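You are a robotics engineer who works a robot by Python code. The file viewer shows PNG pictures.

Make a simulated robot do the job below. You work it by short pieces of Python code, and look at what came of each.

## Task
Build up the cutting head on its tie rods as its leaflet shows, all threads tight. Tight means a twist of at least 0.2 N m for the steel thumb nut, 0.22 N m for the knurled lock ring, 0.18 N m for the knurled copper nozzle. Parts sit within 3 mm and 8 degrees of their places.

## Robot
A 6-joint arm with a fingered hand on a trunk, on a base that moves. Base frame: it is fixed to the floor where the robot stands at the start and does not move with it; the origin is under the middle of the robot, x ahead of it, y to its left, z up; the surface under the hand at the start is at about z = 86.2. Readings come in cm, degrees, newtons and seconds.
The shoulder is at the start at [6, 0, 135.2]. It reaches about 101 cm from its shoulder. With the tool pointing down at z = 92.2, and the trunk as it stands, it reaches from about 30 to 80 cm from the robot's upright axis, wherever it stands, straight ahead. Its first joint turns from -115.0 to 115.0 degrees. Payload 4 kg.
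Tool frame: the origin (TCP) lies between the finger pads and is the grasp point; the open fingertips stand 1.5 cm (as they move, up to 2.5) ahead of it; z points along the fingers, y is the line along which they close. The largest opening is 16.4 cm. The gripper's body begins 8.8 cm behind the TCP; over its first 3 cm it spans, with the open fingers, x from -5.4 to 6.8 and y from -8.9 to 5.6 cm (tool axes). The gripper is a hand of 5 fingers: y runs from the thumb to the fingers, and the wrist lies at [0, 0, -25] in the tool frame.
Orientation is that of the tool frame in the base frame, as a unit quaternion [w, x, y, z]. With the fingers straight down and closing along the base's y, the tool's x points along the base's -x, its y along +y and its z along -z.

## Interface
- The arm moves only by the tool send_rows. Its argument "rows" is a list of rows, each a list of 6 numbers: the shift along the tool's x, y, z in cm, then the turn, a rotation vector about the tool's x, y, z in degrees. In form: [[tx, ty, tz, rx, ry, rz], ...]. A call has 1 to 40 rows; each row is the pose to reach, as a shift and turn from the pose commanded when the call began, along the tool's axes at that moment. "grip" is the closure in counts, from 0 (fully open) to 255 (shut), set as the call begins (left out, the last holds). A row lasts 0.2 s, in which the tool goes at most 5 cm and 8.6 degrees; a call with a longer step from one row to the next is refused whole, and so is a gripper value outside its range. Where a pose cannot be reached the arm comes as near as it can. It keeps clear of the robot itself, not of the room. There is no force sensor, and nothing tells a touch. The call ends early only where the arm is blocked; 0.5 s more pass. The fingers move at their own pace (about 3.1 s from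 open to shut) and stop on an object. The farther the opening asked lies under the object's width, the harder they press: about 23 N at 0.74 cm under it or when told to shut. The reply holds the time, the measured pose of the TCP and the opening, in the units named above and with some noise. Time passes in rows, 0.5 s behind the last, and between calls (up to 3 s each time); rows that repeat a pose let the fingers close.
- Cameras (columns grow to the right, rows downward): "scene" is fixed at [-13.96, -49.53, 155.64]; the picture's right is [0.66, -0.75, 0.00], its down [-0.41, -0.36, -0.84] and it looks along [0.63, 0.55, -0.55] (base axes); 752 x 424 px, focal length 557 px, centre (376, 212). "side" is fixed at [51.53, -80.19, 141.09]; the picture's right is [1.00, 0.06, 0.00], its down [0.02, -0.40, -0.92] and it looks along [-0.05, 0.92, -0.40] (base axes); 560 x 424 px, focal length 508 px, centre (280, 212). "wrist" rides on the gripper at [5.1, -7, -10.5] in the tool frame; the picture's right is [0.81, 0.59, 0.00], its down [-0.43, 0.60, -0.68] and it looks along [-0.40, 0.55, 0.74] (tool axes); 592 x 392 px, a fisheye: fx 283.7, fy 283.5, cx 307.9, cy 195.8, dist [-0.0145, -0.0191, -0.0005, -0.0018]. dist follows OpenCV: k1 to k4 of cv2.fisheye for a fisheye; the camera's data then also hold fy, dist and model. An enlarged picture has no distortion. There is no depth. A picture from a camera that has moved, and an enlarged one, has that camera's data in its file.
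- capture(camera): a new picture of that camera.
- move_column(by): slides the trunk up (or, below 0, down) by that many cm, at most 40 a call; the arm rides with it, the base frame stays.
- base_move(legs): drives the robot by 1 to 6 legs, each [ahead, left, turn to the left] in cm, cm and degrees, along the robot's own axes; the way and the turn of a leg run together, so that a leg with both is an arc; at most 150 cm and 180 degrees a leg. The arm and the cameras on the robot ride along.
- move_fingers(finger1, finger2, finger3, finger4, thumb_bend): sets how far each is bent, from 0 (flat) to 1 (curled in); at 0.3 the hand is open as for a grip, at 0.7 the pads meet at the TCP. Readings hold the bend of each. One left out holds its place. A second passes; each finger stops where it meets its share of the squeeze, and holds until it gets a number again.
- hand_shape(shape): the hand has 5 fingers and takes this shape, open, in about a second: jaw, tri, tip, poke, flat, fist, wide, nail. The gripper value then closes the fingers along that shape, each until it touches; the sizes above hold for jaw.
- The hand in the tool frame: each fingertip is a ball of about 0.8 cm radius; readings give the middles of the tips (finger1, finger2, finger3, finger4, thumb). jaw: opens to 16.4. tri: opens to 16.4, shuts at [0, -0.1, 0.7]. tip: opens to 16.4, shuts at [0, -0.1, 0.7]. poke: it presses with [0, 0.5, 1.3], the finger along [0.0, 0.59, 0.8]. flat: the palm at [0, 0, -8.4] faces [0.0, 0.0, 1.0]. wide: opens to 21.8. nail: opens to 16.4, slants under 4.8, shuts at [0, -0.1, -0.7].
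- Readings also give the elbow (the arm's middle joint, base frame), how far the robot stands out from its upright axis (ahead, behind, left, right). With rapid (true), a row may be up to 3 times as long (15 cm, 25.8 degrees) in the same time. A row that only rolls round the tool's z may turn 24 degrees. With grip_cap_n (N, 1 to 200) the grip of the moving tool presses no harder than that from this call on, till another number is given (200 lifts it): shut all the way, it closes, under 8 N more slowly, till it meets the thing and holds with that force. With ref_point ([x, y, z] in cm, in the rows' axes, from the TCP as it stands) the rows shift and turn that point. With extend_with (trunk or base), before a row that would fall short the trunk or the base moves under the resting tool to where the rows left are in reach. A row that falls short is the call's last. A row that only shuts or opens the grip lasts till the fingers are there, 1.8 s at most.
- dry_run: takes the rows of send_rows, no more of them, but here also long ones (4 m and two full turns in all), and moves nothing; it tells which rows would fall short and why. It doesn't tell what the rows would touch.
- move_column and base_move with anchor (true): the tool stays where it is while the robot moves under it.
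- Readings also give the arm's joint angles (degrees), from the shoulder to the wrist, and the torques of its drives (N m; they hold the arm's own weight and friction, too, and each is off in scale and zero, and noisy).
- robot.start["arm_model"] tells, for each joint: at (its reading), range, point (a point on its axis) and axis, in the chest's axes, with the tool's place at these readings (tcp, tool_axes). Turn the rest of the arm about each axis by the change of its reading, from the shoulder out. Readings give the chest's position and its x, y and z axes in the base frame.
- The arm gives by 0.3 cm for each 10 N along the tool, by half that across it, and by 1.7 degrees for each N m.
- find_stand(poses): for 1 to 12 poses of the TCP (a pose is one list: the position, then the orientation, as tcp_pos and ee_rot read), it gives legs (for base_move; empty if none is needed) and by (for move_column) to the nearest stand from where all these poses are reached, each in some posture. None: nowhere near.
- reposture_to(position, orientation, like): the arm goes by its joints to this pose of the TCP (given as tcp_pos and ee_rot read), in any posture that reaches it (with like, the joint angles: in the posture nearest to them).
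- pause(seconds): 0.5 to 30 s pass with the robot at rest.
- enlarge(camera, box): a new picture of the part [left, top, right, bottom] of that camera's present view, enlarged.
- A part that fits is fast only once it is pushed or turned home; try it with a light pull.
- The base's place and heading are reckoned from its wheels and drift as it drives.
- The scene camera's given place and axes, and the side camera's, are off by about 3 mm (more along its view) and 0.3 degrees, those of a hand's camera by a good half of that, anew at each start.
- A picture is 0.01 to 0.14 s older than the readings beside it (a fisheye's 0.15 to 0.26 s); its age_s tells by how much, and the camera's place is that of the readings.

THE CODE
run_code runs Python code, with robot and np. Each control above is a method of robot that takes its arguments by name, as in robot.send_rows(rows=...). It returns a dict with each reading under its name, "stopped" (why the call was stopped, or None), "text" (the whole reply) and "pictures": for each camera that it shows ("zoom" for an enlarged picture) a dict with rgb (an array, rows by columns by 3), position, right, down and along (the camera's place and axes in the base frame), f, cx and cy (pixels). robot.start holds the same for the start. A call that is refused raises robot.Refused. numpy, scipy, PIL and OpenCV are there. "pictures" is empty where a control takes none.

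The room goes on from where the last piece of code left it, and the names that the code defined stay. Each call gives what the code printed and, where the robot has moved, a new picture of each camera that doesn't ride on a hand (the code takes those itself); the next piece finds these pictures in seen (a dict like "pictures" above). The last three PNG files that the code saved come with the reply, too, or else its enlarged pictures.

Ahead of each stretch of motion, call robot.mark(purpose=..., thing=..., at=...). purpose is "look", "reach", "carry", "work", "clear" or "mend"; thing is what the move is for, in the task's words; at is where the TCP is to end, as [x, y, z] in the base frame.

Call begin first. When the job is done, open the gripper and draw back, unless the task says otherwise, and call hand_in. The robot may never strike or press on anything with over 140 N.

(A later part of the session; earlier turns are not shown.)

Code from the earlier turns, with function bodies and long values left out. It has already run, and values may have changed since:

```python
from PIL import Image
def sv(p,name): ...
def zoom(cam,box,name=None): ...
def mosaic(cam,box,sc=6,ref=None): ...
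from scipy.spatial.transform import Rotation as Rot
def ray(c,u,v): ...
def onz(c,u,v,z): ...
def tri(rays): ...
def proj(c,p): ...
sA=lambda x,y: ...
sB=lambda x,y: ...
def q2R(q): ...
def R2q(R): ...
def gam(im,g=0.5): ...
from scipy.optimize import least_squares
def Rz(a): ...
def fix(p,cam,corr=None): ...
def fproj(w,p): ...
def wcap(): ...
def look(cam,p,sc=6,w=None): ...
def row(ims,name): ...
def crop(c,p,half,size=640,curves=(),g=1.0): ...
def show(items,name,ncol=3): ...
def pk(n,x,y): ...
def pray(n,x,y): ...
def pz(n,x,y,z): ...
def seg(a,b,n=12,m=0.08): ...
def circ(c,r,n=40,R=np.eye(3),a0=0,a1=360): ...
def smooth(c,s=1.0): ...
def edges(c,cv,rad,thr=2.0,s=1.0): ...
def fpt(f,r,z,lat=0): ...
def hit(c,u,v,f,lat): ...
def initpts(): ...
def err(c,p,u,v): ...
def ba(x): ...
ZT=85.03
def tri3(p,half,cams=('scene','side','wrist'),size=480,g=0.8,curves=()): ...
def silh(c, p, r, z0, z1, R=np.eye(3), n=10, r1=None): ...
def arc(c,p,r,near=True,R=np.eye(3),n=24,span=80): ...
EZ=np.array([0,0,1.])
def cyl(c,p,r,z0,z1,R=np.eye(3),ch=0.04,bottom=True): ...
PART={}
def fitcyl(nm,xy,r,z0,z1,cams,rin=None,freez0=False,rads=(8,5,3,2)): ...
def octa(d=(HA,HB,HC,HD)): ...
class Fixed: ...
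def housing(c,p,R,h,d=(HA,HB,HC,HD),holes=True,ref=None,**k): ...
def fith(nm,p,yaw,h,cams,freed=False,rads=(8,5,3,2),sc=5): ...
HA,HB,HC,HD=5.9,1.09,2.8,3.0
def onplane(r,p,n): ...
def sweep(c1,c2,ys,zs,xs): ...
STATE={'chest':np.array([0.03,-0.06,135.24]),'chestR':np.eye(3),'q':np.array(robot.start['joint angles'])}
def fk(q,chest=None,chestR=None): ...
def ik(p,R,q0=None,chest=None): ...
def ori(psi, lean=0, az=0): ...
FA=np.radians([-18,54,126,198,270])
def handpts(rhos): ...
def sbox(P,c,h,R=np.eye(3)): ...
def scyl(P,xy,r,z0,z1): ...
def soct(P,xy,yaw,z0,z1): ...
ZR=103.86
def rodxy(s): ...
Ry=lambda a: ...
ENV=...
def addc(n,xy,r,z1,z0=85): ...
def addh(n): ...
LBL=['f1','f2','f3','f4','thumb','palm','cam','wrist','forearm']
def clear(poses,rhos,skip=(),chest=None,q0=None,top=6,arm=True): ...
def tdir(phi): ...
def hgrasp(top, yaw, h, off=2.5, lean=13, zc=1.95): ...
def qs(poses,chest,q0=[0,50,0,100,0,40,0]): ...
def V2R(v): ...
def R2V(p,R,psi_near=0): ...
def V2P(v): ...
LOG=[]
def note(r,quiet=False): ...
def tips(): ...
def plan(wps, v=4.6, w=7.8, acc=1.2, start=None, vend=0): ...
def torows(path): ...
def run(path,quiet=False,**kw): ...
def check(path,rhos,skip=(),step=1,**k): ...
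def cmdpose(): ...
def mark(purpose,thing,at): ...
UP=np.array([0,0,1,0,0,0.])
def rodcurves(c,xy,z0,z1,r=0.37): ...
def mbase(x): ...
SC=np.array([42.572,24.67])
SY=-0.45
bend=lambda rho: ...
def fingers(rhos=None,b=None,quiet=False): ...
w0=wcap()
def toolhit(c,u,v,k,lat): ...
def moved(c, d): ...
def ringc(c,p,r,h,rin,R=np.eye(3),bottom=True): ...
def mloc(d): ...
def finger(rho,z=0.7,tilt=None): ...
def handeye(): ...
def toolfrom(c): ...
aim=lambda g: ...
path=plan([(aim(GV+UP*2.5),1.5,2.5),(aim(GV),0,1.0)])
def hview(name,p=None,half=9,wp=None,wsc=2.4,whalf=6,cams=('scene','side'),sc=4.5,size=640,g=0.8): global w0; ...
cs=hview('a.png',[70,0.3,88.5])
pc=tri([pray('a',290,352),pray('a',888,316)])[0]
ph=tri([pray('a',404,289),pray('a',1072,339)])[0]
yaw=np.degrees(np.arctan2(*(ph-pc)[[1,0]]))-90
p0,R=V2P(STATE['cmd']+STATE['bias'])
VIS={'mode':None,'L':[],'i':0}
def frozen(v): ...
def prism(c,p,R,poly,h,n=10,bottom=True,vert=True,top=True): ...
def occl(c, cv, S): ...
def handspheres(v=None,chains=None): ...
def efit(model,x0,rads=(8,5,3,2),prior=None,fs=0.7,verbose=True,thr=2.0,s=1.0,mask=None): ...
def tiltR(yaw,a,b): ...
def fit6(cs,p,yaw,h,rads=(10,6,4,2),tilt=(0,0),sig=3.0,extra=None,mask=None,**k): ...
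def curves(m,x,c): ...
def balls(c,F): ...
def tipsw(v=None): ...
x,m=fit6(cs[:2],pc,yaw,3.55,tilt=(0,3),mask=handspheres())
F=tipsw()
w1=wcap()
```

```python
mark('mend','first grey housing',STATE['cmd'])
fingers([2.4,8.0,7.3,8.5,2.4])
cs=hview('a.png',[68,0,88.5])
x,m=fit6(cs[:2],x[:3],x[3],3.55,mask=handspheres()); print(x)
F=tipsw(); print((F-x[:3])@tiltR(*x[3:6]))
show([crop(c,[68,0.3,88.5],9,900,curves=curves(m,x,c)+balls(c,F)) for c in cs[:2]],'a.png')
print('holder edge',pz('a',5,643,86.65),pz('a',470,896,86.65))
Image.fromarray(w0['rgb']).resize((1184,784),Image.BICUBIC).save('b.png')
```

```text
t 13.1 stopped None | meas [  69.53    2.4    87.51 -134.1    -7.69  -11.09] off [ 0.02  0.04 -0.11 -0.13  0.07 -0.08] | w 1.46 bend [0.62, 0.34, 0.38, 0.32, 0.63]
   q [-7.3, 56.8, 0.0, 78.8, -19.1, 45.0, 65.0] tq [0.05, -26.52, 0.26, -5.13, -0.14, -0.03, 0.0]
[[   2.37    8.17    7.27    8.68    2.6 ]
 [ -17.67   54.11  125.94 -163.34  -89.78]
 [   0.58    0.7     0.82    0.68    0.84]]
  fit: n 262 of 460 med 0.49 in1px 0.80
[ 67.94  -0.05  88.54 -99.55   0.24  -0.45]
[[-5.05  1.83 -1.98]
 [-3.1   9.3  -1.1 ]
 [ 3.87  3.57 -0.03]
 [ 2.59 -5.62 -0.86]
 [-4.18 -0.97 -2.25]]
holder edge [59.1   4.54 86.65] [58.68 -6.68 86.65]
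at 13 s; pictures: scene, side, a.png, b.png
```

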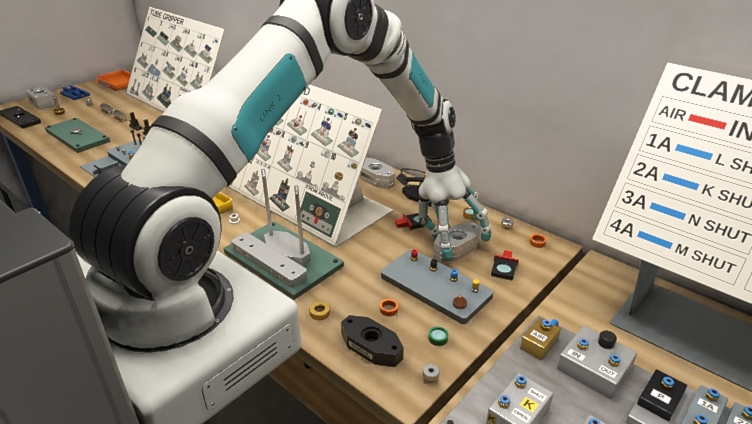

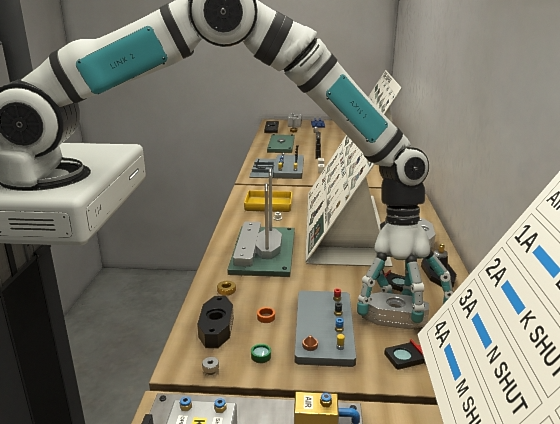

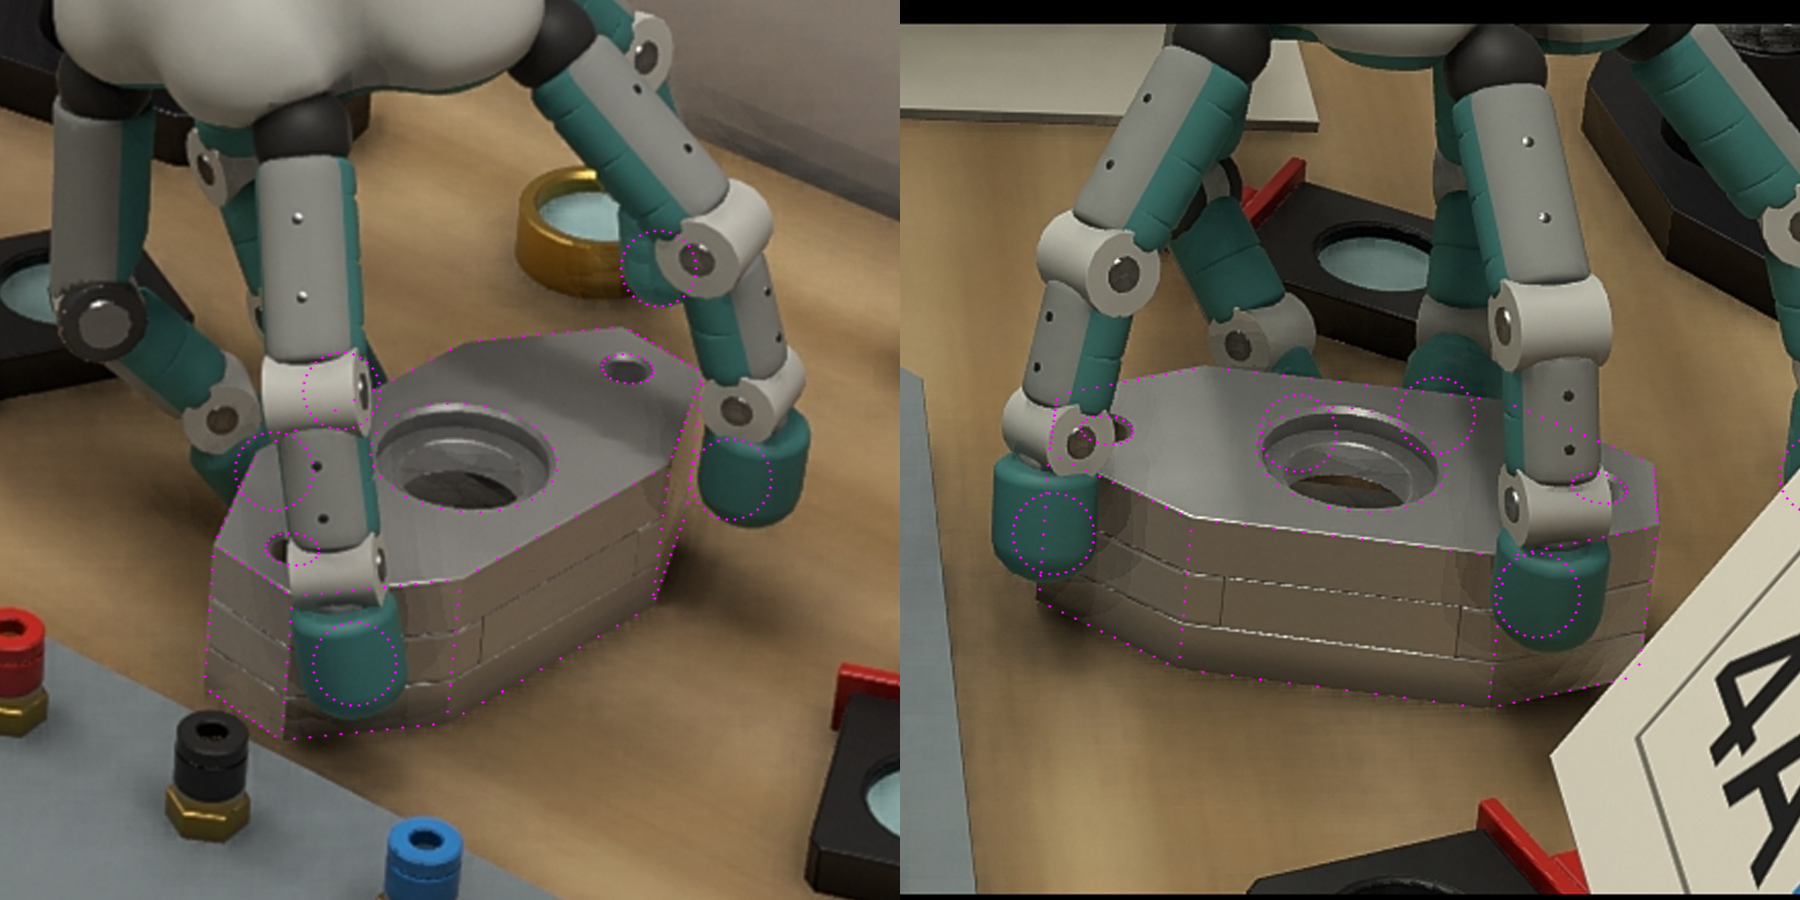

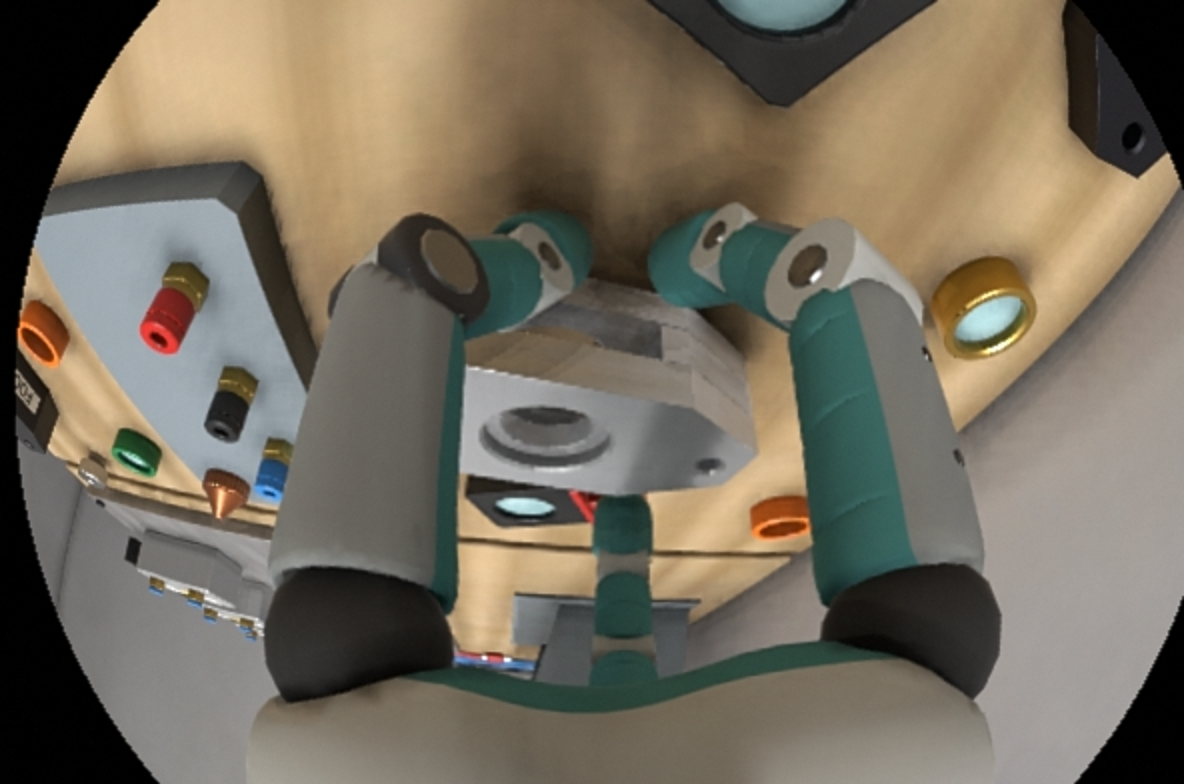

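```python
xg=np.array([67.94,-0.05,ZT+3.55,-99.55]); PART['greyB']=xg; addh('greyB')
ENV['holder']=lambda P:sbox(P,np.array([54.3,-4.3,85.8]),np.array([4.8,9.6,0.85]))
G=hgrasp(xg[:3],xg[3],3.55,off=2.4,lean=13.5,zc=2.39); GV=R2V(*G,-154); print(GV)
cur=STATE['cmd']+STATE['bias']
mid=(cur+GV)/2+[-0.5,0.1,0,2.5,0,0]
path=plan([(aim(mid),3,1.0),(aim(GV),0,1.0)],w=4)
for k in range(0,len(path),2):
    print((tipsw(path[k]+STATE['bias'])-xg[:3])@Rz(xg[3])[:,:2].round(1).tolist() if False else np.round(soct(tipsw(path[k]+STATE['bias']),xg[:2],xg[3],85,88.6)-0.8,2))
check(path+STATE['bias'],list(tips()[0]))
```

```text
[  68.35    2.41   87.61 -153.55   -7.94  -10.92]
[1.43 2.55 0.38 0.37 0.6 ]
[1.36 2.29 0.43 0.44 0.61]
[1.29 2.03 0.54 0.51 0.62]
[1.21 1.78 0.65 0.56 0.62]
[1.14 1.59 0.74 0.57 0.64]
[1.07 1.47 0.83 0.75 0.65]
[1.   1.42 0.9  0.9  0.67]
[0.93 1.37 0.96 1.02 0.69]
[0.86 1.31 1.02 1.15 0.71]
[0.79 1.24 1.07 1.26 0.72]
[0.72 1.17 1.12 1.37 0.74]
[0.64 1.09 1.16 1.47 0.75]
 rows 24 | every row is in reach
 clear: [(-0.08, 'greyB', 'f4', 0), (0.31, 'holder', 'f4', 23), (0.6, 'table', 'thumb', 24), (1.35, 'redf', 'f4', 24), (1.54, 'blackf', 'f4', 11), (2.14, 'drawer1', 'f1', 0)]
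 q end [ -7.  58.   0.  76. -17.  51.  82.] min [ -8.  57.   0.  76. -19.  46.  65.] max [ -7.  58.   0.  79. -17.  51.  82.] ik err 0.00
at 13 s; pictures: scene, side
```

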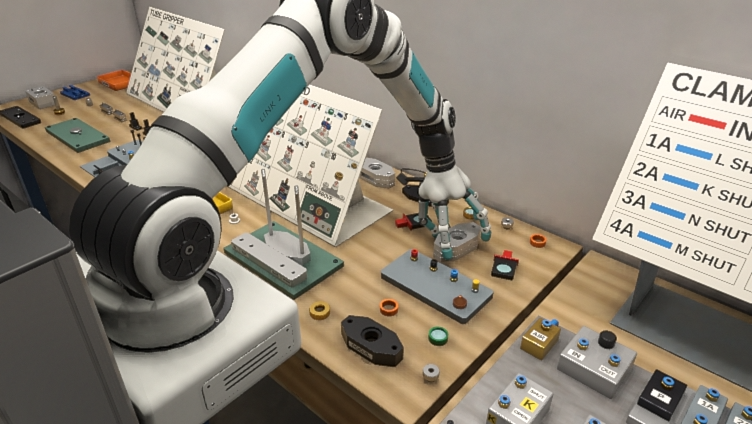

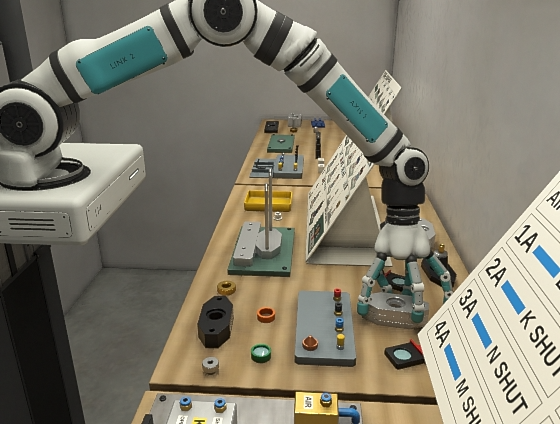

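```python
path=plan([(aim(mid),3,2.0),(aim(GV),0,1.5)],w=6); print(len(path))
mark('mend','first grey housing',GV)
run(path); print(tips())
def state_h(x0,h,name='a.png',p=None,usew=False,half=9,**k):
    global w0
    w0=wcap(); p=np.array(x0[:3]) if p is None else p
    cs=[look(c,p-[0,0,h/2],sc=4.5) for c in ('scene','side')]
    x,m=fit6(cs,x0[:3],x0[3],h,mask=handspheres(),tilt=x0[4:6] if len(x0)>=6 else (0,0),**k); print('part',x)
    F=tipsw(); print((F-x[:3])@tiltR(*x[3:6]))
    cw=look('wrist',p-[0,0,h/2],sc=2.0,w=w0)
    show([crop(c,p-[0,0,h/2],half if c is not cw else 6.5,640,curves=curves(m,x,c)+(balls(c,F) if c is not cw else housing(c,x[:3],tiltR(*x[3:6]),h)),g=0.8) for c in cs+[cw]],name)
    return x
x=state_h(xg,3.55)
```

```text
11
t 15.6 stopped None | meas [  68.3     2.06   87.64 -153.69   -8.04  -11.21] off [-0.04 -0.03  0.02  0.02 -0.28 -0.2 ] | w 1.37 bend [0.62, 0.34, 0.38, 0.32, 0.62]
   q [-7.1, 57.9, 0.0, 76.6, -17.1, 50.5, 82.3] tq [0.46, -26.16, 0.33, -5.18, -0.04, 0.18, -0.06]
[[   2.37    8.17    7.37    8.62    2.4 ]
 [ -17.67   54.11  125.72 -162.78  -90.48]
 [   0.58    0.7     0.71    0.64    0.77]]
  fit: n 268 of 460 med 0.53 in1px 0.79
part [ 67.92  -0.09  88.57 -99.52   0.46  -0.36]
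[[-4.24  1.41 -2.02]
 [ 0.11  7.77 -1.09]
 [ 4.79  0.04  0.11]
 [ 0.31 -8.15 -0.9 ]
 [-4.22 -1.43 -2.2 ]]
at 16 s; pictures: scene, side, a.png
```

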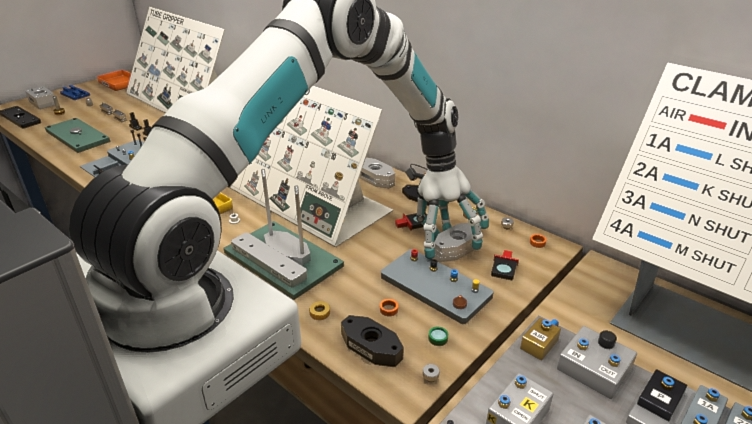

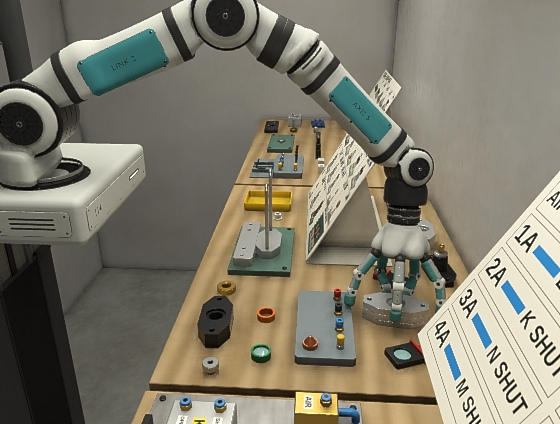

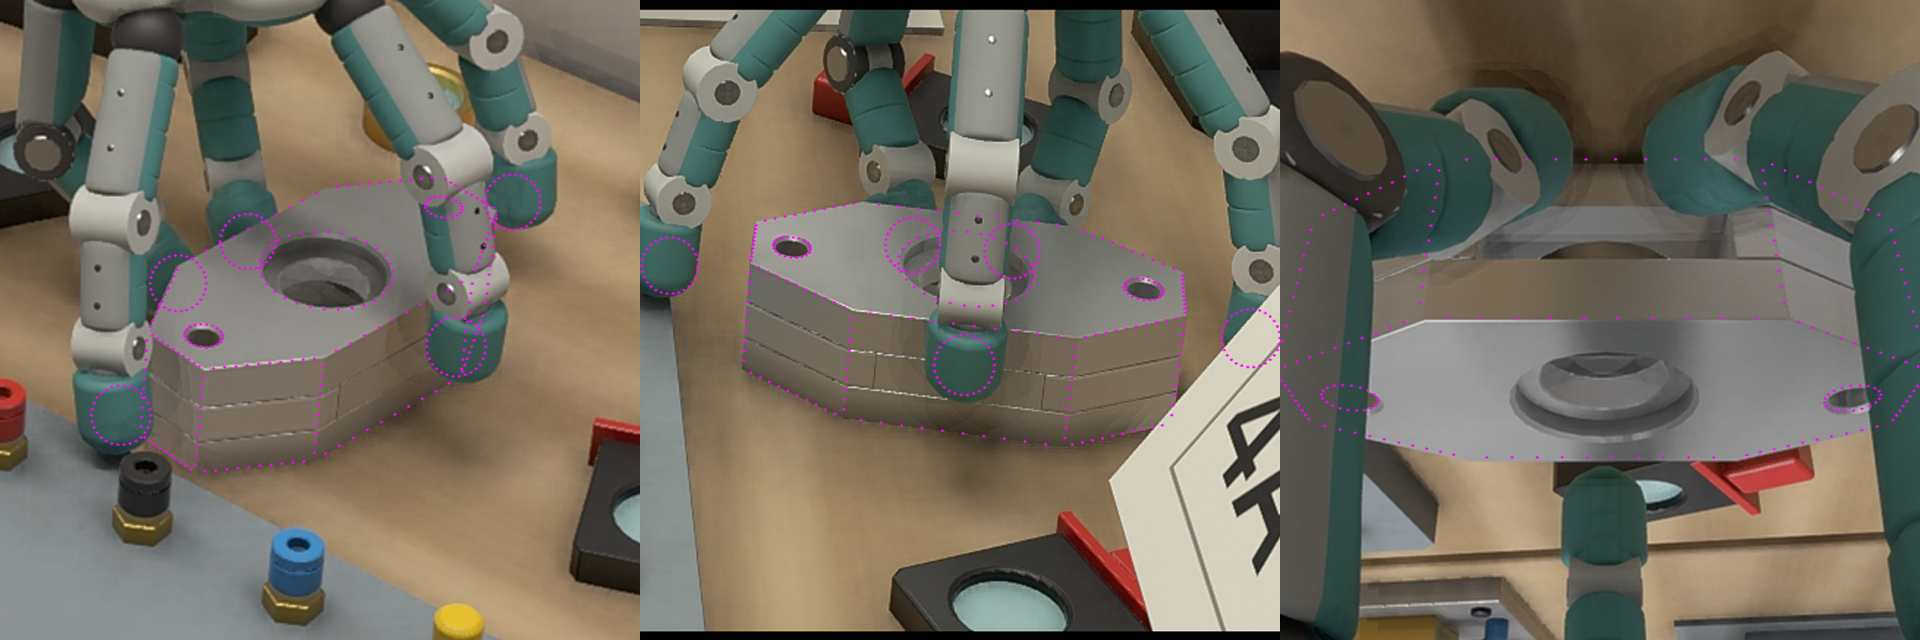

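```python
mark('reach','first grey housing',GV)
fingers([None,6.55,None,6.55,None])
x=state_h(x,3.55)
```

```text
t 16.8 stopped None | meas [  68.33    2.03   87.63 -153.69   -8.04  -11.21] off [-0.01 -0.06  0.01  0.02 -0.28 -0.2 ] | w 1.37 bend [0.62, 0.4, 0.38, 0.39, 0.62]
   q [-7.1, 58.0, 0.0, 76.5, -17.1, 50.5, 82.3] tq [-0.51, -26.64, 0.18, -4.68, 0.11, 0.21, 0.01]
[[   2.37    6.86    7.37    7.22    2.4 ]
 [ -17.67   54.55  125.72 -162.42  -90.48]
 [   0.58    0.56    0.71    0.74    0.77]]
  fit: n 259 of 460 med 0.54 in1px 0.81
part [ 67.91  -0.11  88.59 -99.4    0.49  -0.37]
[[-4.26  1.43 -2.04]
 [-0.28  6.52 -1.05]
 [ 4.77  0.04  0.09]
 [-0.18 -6.83 -1.14]
 [-4.24 -1.41 -2.21]]
at 17 s; pictures: scene, side, a.png
```

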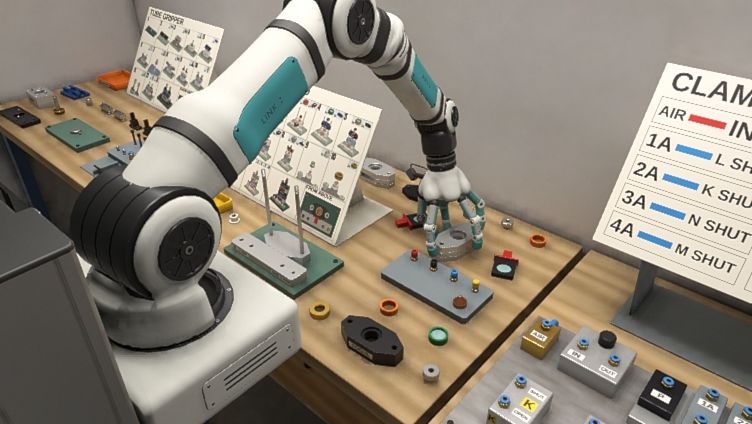

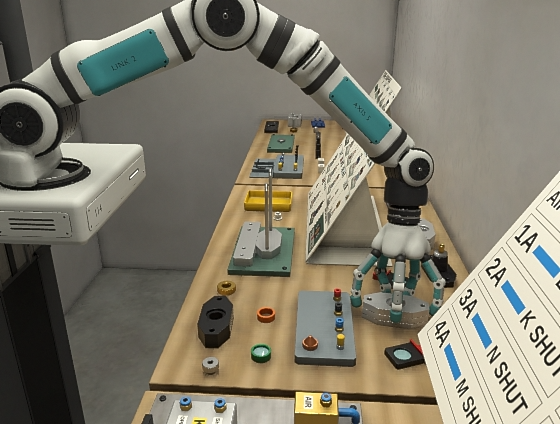

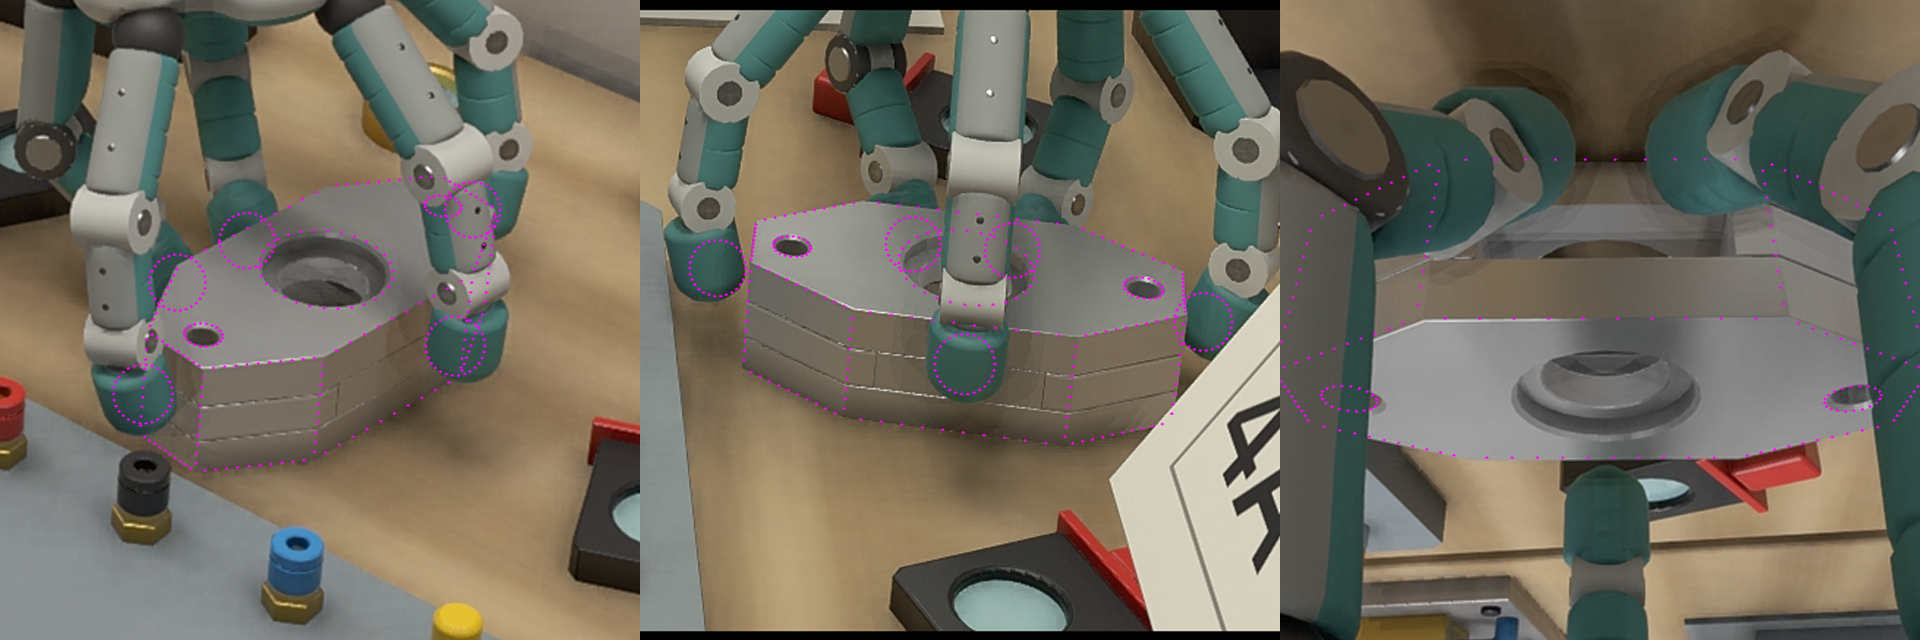

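```python
F=tipsw()
show([crop(look('side',F[k]),F[k]+[0,0,1],3,640) for k in (3,1)]+[crop(look('scene',F[1]),F[1]+[0,0,1],3,640)],'a.png')
print(robot.dry_run(rows=[[0]*6])['text']); print(F-STATE['bias'][:3])
```

```text
every row is in reach
fingertips at the last pose, as now bent (base frame): [[70.1, 3.6, 86.6], [74.4, -1.1, 87.5], [67.2, -5.1, 88.7], [61.3, 1.0, 87.4], [67.3, 4.0, 86.5]]
[[70.01  3.55 86.61]
 [74.38 -1.22 87.59]
 [67.16 -5.15 88.65]
 [61.19  0.87 87.44]
 [67.22  4.   86.42]]
at 17 s; pictures: scene, side, a.png
```

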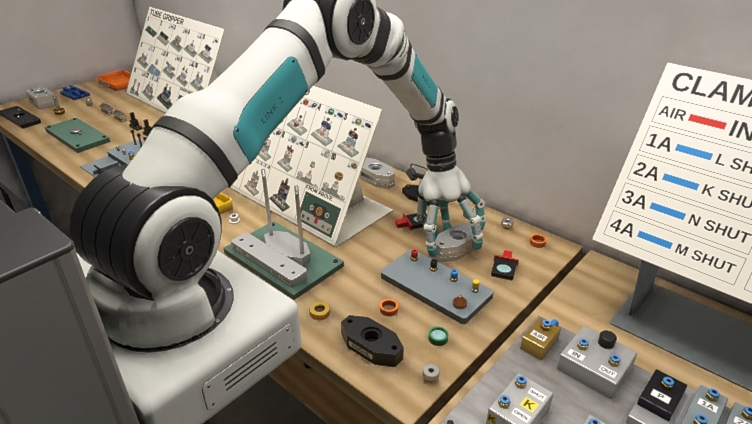

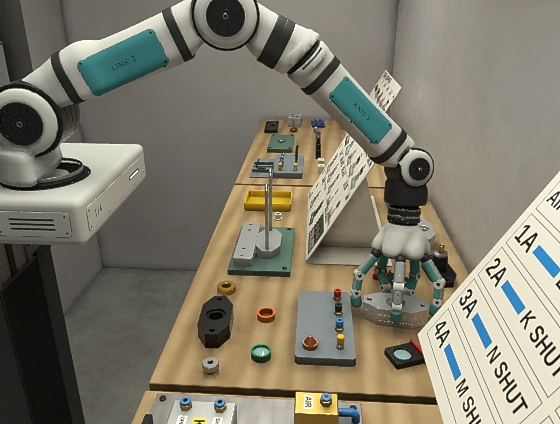

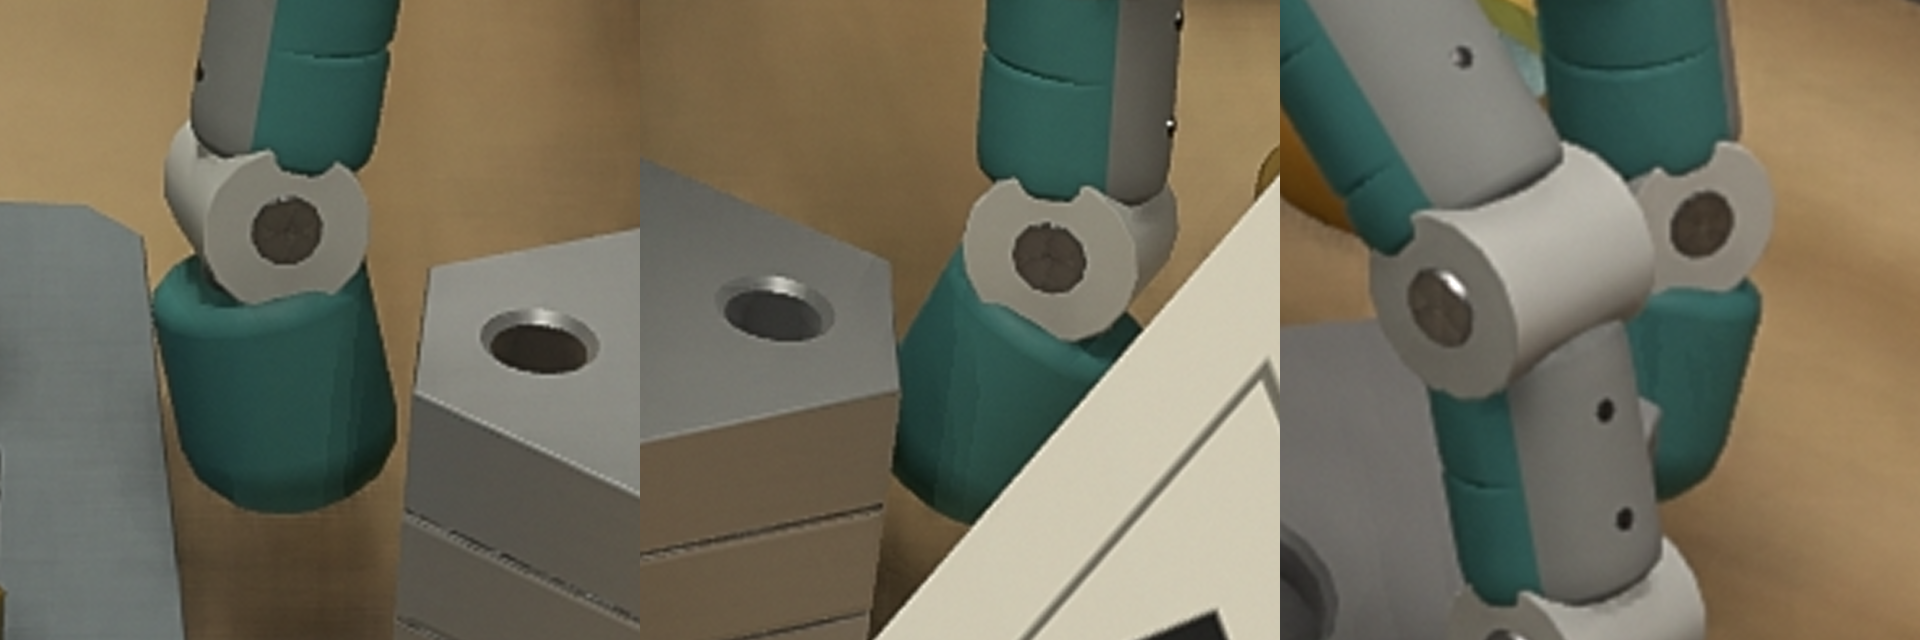

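```python
fingers([None,6.0,None,6.0,None])
x=state_h(x,3.55)
F=tipsw()
show([crop(look('side',F[k]),F[k]+[0,0,1],3,640) for k in (3,1)],'b.png')
```

```text
t 17.7 stopped None | meas [  68.32    2.03   87.63 -153.69   -7.99  -10.99] off [-0.02 -0.06  0.01  0.02 -0.23  0.02] | w 1.37 bend [0.62, 0.41, 0.38, 0.4, 0.62]
   q [-7.1, 58.0, 0.0, 76.5, -17.1, 50.6, 82.2] tq [-1.39, -25.91, -0.27, -5.04, 0.28, 0.27, -0.01]
[[   2.37    6.65    7.37    6.84    2.4 ]
 [ -17.67   54.18  125.72 -160.88  -90.48]
 [   0.58    0.56    0.71    0.7     0.77]]
  fit: n 261 of 460 med 0.57 in1px 0.80
part [ 67.84  -0.02  88.6  -99.4    0.44  -0.39]
[[-4.19  1.51 -2.05]
 [-0.31  6.41 -1.09]
 [ 4.84  0.13  0.08]
 [-0.4  -6.45 -1.18]
 [-4.17 -1.33 -2.22]]
at 18 s; pictures: scene, side, a.png, b.png
```

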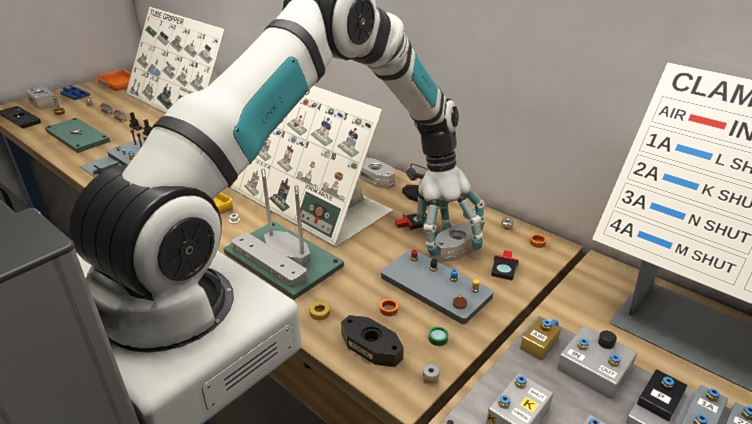

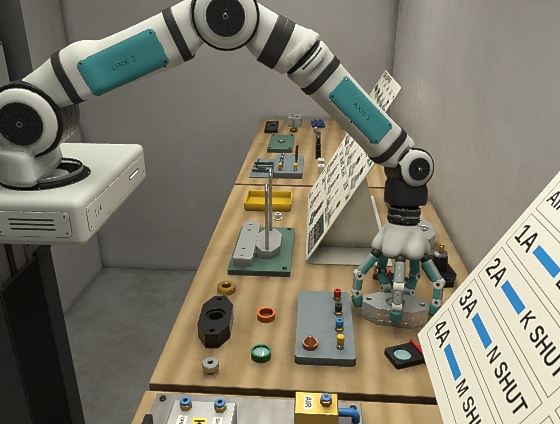

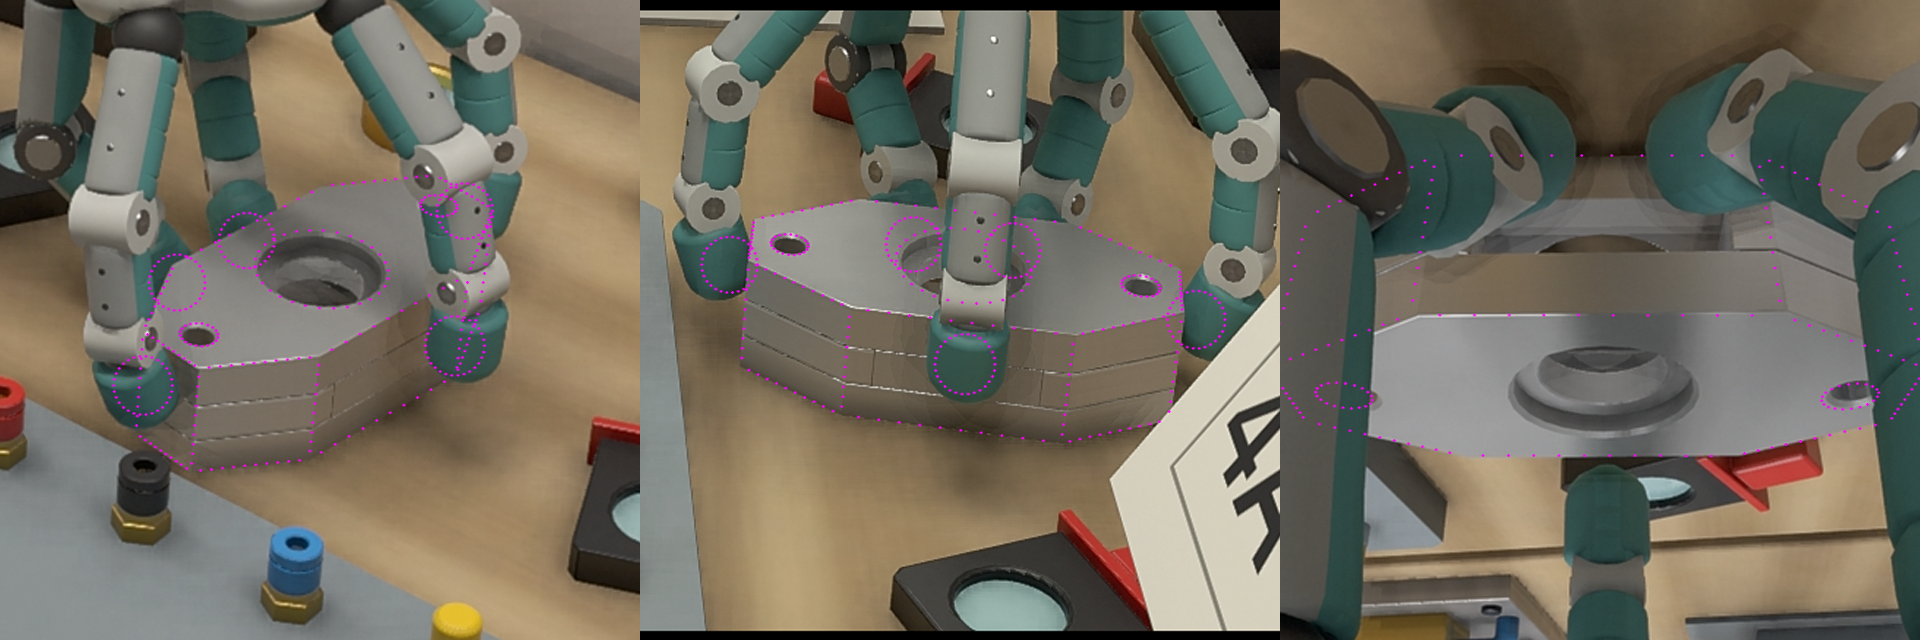

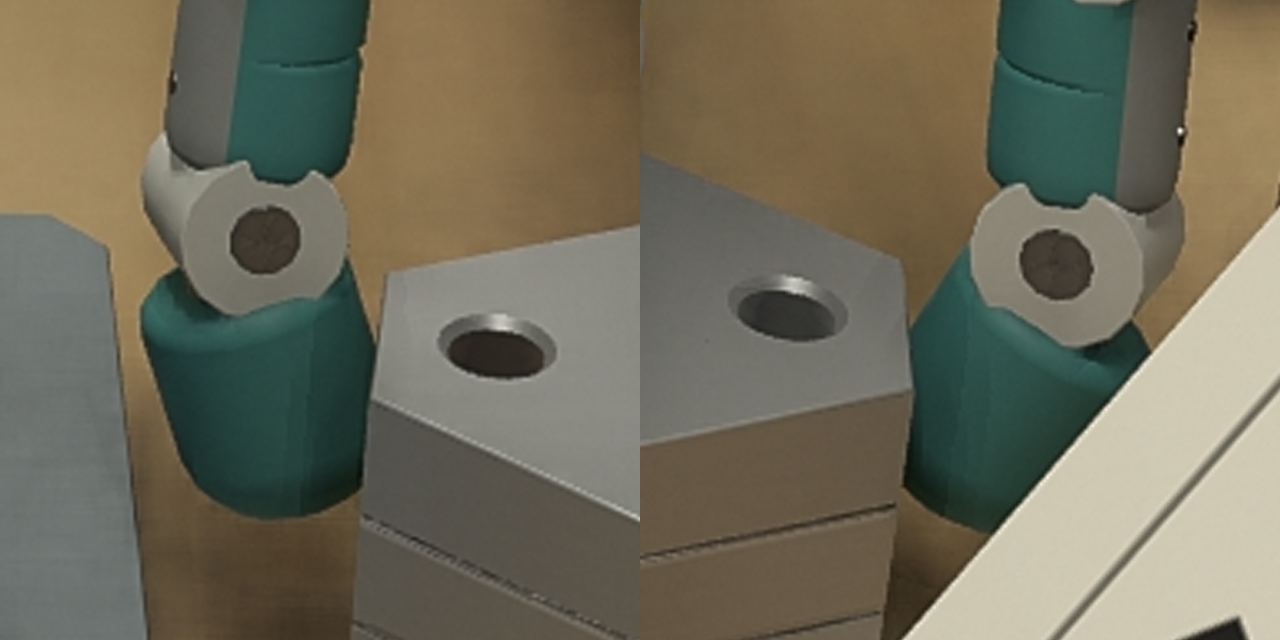

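```python
c0=STATE['cmd'].copy()
mark('carry','first grey housing',[40,24.7,107])
run(plan([(c0+UP*7,0,1.8)],acc=0.6)); print(tips())
x1=state_h(x+[0,0,7,0,0,0],3.55)
```

```text
t 19.4 stopped None | meas [  68.37    2.22   94.7  -153.69   -7.77  -11.04] off [ 0.03  0.13  0.08  0.02 -0.01 -0.03] | w 1.37 bend [0.62, 0.42, 0.38, 0.4, 0.62]
   q [-7.0, 50.5, 0.0, 78.7, -15.8, 55.5, 80.3] tq [0.13, -27.59, -0.07, -6.45, -0.31, 0.31, 0.0]
[[   2.37    6.57    7.37    6.92    2.4 ]
 [ -17.67   53.36  125.72 -160.23  -90.48]
 [   0.58    0.7     0.71    0.72    0.77]]
  fit: n 254 of 460 med 0.50 in1px 0.78
part [  67.75   -0.01   95.55 -100.41    5.81   -1.84]
[[-4.01  1.5  -2.4 ]
 [-0.39  6.44 -1.29]
 [ 4.8   0.3   0.6 ]
 [-0.22 -6.47 -1.13]
 [-3.92 -1.33 -2.54]]
at 19 s; pictures: scene, side, a.png
```

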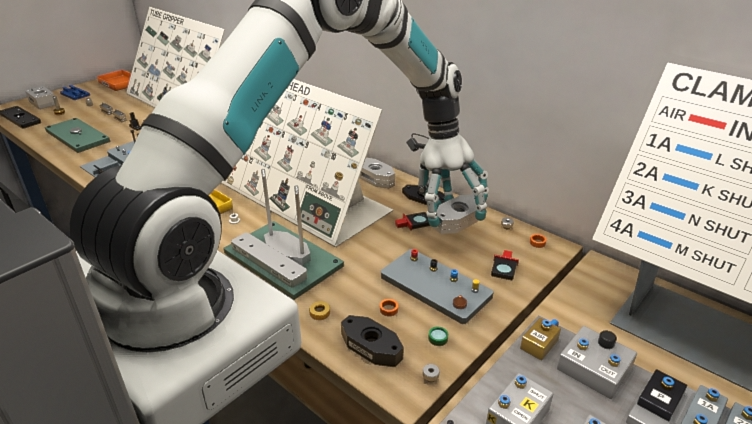

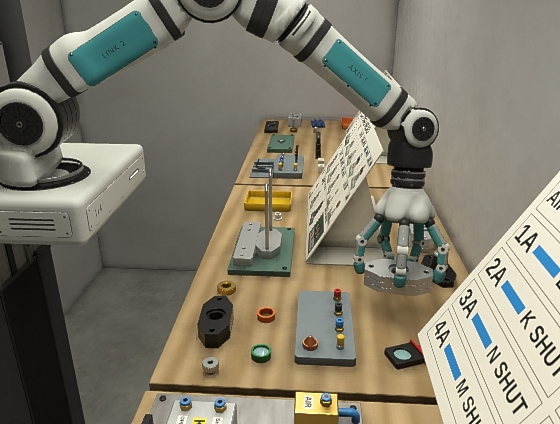

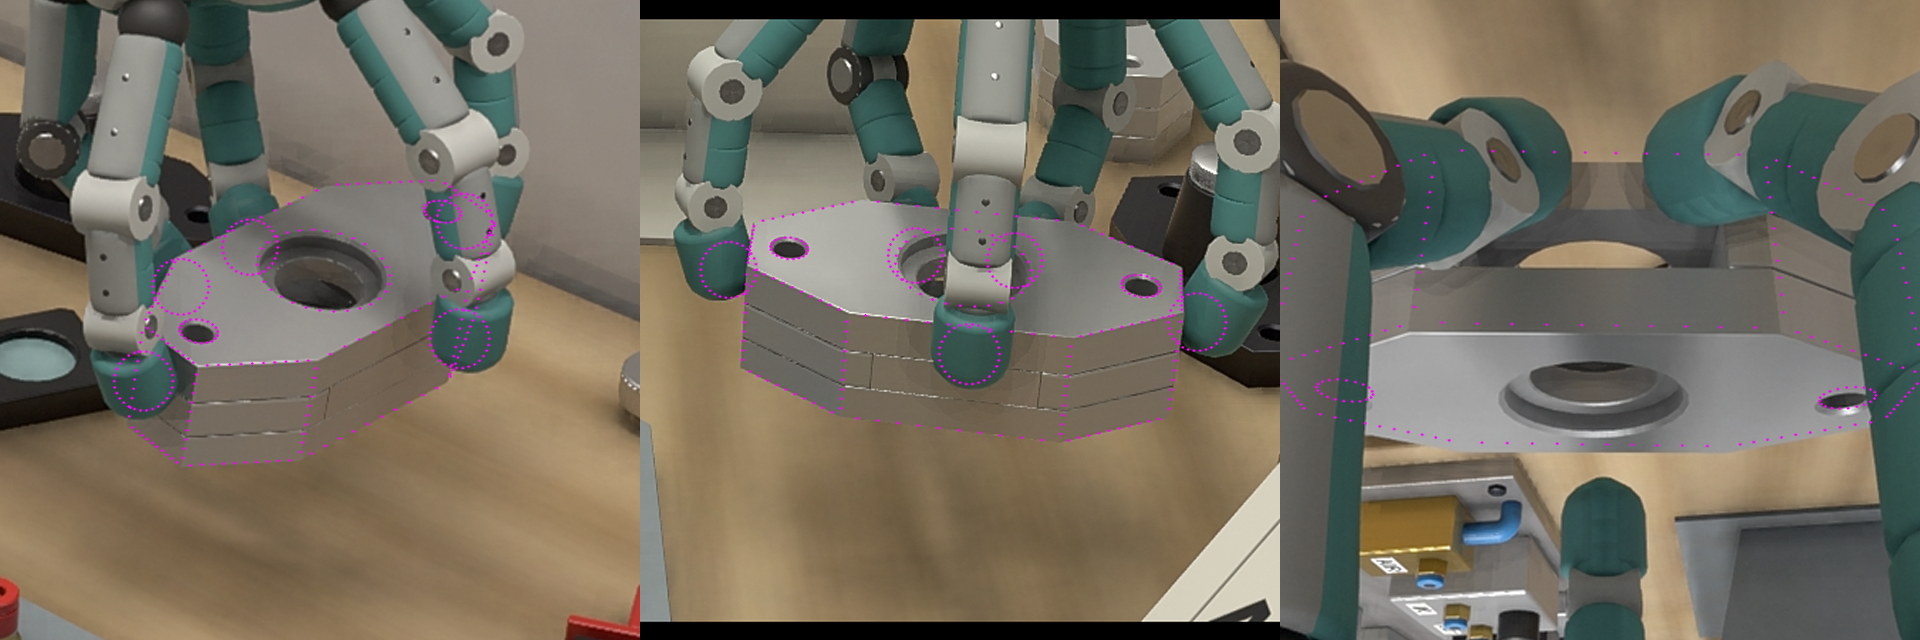

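```python
fingers([1.25,None,None,None,1.25])
x1=state_h(x1,3.55)
```

```text
t 20.7 stopped None | meas [  68.37    2.21   94.69 -153.69   -7.88  -11.01] off [ 0.03  0.12  0.07  0.02 -0.12 -0.  ] | w 0.22 bend [0.66, 0.41, 0.38, 0.41, 0.66]
   q [-7.0, 50.5, 0.0, 78.6, -15.8, 55.5, 80.3] tq [-0.52, -27.59, 0.22, -6.21, -0.49, 0.27, -0.03]
[[   1.68    6.74    7.37    6.8     1.63]
 [ -17.68   51.45  125.72 -161.03  -87.54]
 [   0.78    0.72    0.71    0.78    0.75]]
  fit: n 264 of 460 med 0.47 in1px 0.81
part [ 67.95   0.01  95.51 -99.29   0.99  -0.53]
[[-3.52  1.   -2.04]
 [-0.47  6.49 -1.23]
 [ 4.89  0.01  0.22]
 [-0.32 -6.51 -1.15]
 [-3.55 -0.9  -2.  ]]
at 21 s; pictures: scene, side, a.png
```

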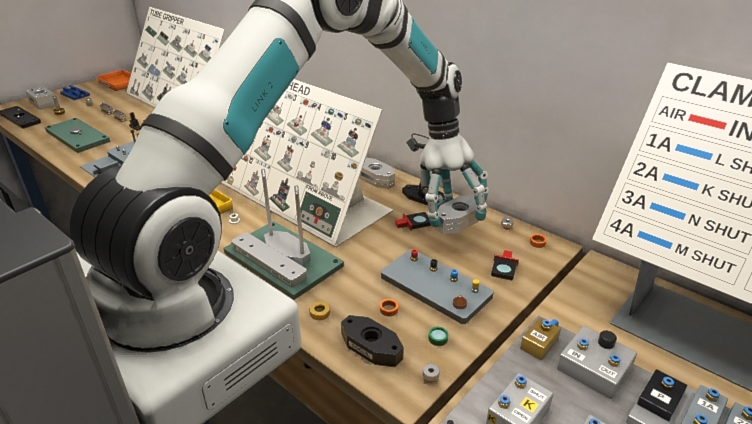

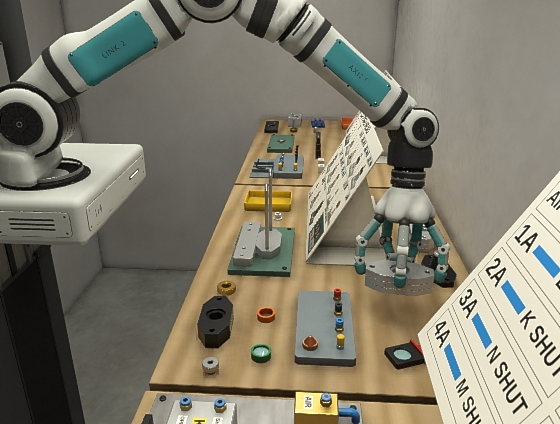

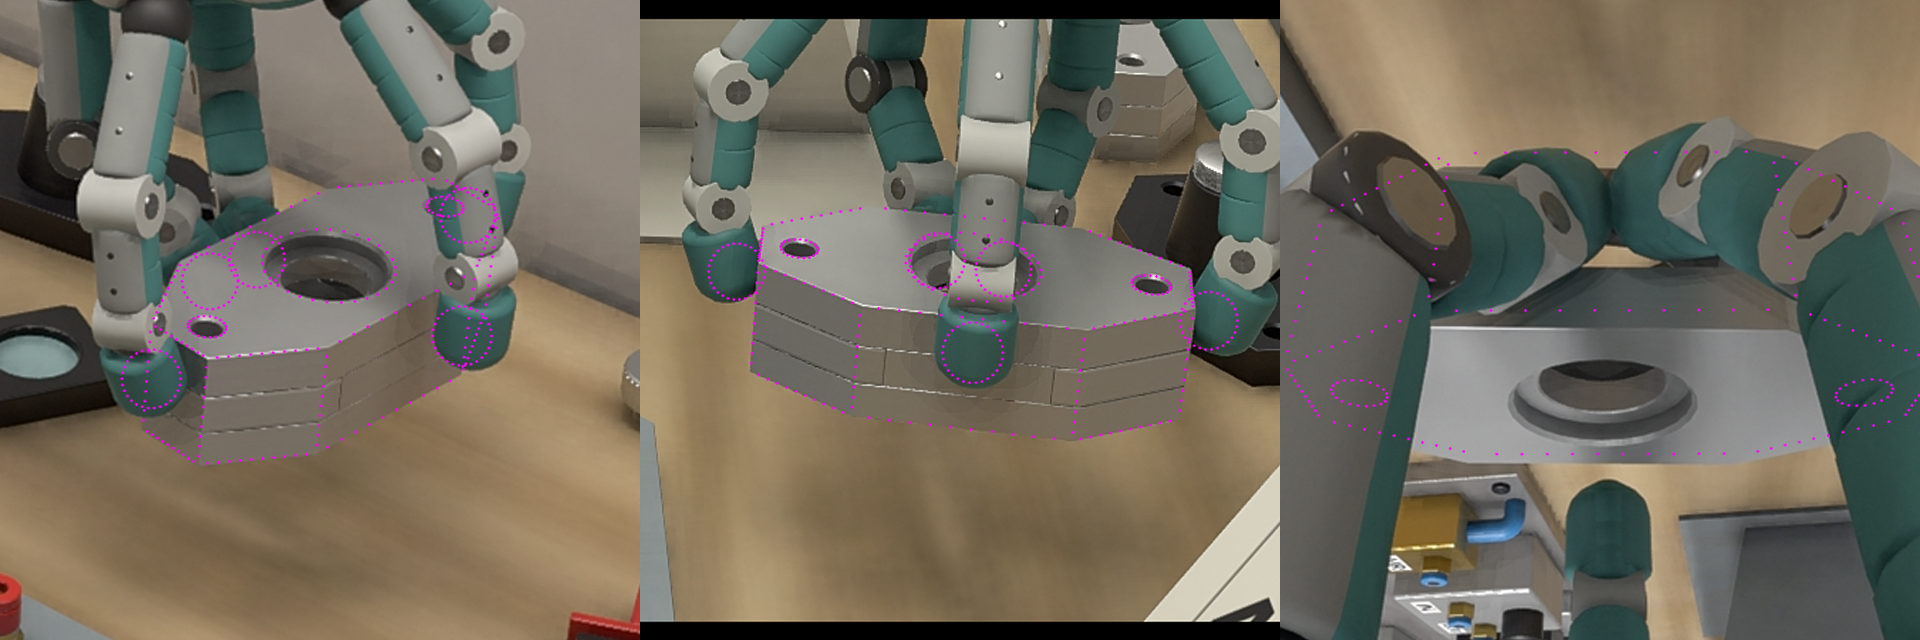

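```python
def inhand(x,v=None):
    p,R=V2P(STATE['cmd']+STATE['bias'] if v is None else v); return R.T@(np.array(x[:3])-p),R.T@tiltR(*x[3:6])
def toolfor(ih,p,Rp,psi):
    R=Rp@ih[1].T; return R2V(np.array(p,float)-R@ih[0],R,psi)
def partat(ih,v):
    p,R=V2P(v); M=R@ih[1]; z=M[:,2]; ax=np.cross(EZ,z); s=np.linalg.norm(ax); rv=ax/max(s,1e-12)*np.arctan2(s,z[2]); Y=Rot.from_rotvec(-rv).as_matrix()@M
    return np.r_[p+R@ih[0],np.degrees(np.arctan2(Y[1,0],Y[0,0])),np.degrees(rv[:2])]
HELD=[np.zeros((0,5))]
_hp=handpts
def handpts(rhos): return np.vstack([_hp(rhos),HELD[0]])
LBL.append('held')
def hold_housing(ih,h):
    P=np.array([np.r_[xy,z] for xy in list(octa())+[[HC,0],[-HC,0],[0,0]] for z in (0,-h)]); HELD[0]=np.c_[P@ih[1].T+ih[0],np.zeros(len(P)),np.full(len(P),9)]
del ENV['greyB']
IH=inhand(x1-[0,0,0,0,0.45,-0.35]); hold_housing(IH,3.55)
H1=toolfor(IH,[SC[0],SC[1],ZR+3.55+1.2],Rz(SY),-54); print(H1)
c0=STATE['cmd']
path=plan([(aim([60,3,105,c0[3]+25,*H1[4:]]),8),(aim([45,15,H1[2]+1.8,H1[3]-15,*H1[4:]]),8),(aim(H1+UP*1.3),1.2,3),(aim(H1),0,1)],v=4.0,w=6.5,acc=0.8)
check(path+STATE['bias'],list(tips()[0]))
```

```text
[ 40.15  24.7  107.69 -54.7   -8.33 -11.33]
 rows 21 | every row is in reach
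 clear: [(1.66, 'rod1', 'held', 20), (1.66, 'rod2', 'held', 20), (3.41, 'leaflet', 'cam', 3), (5.24, 'blackf', 'held', 0), (5.4, 'redf', 'held', 0), (6.2, 'holder', 'held', 0)]
 q end [-42.   2.   0. 132. -16.  37.  18.] min [-42.  -0.   0.  79. -19.  37.  17.] max [ -7.  50.   0. 132. -15.  56.  80.] ik err 0.00
at 21 s; pictures: scene, side
```

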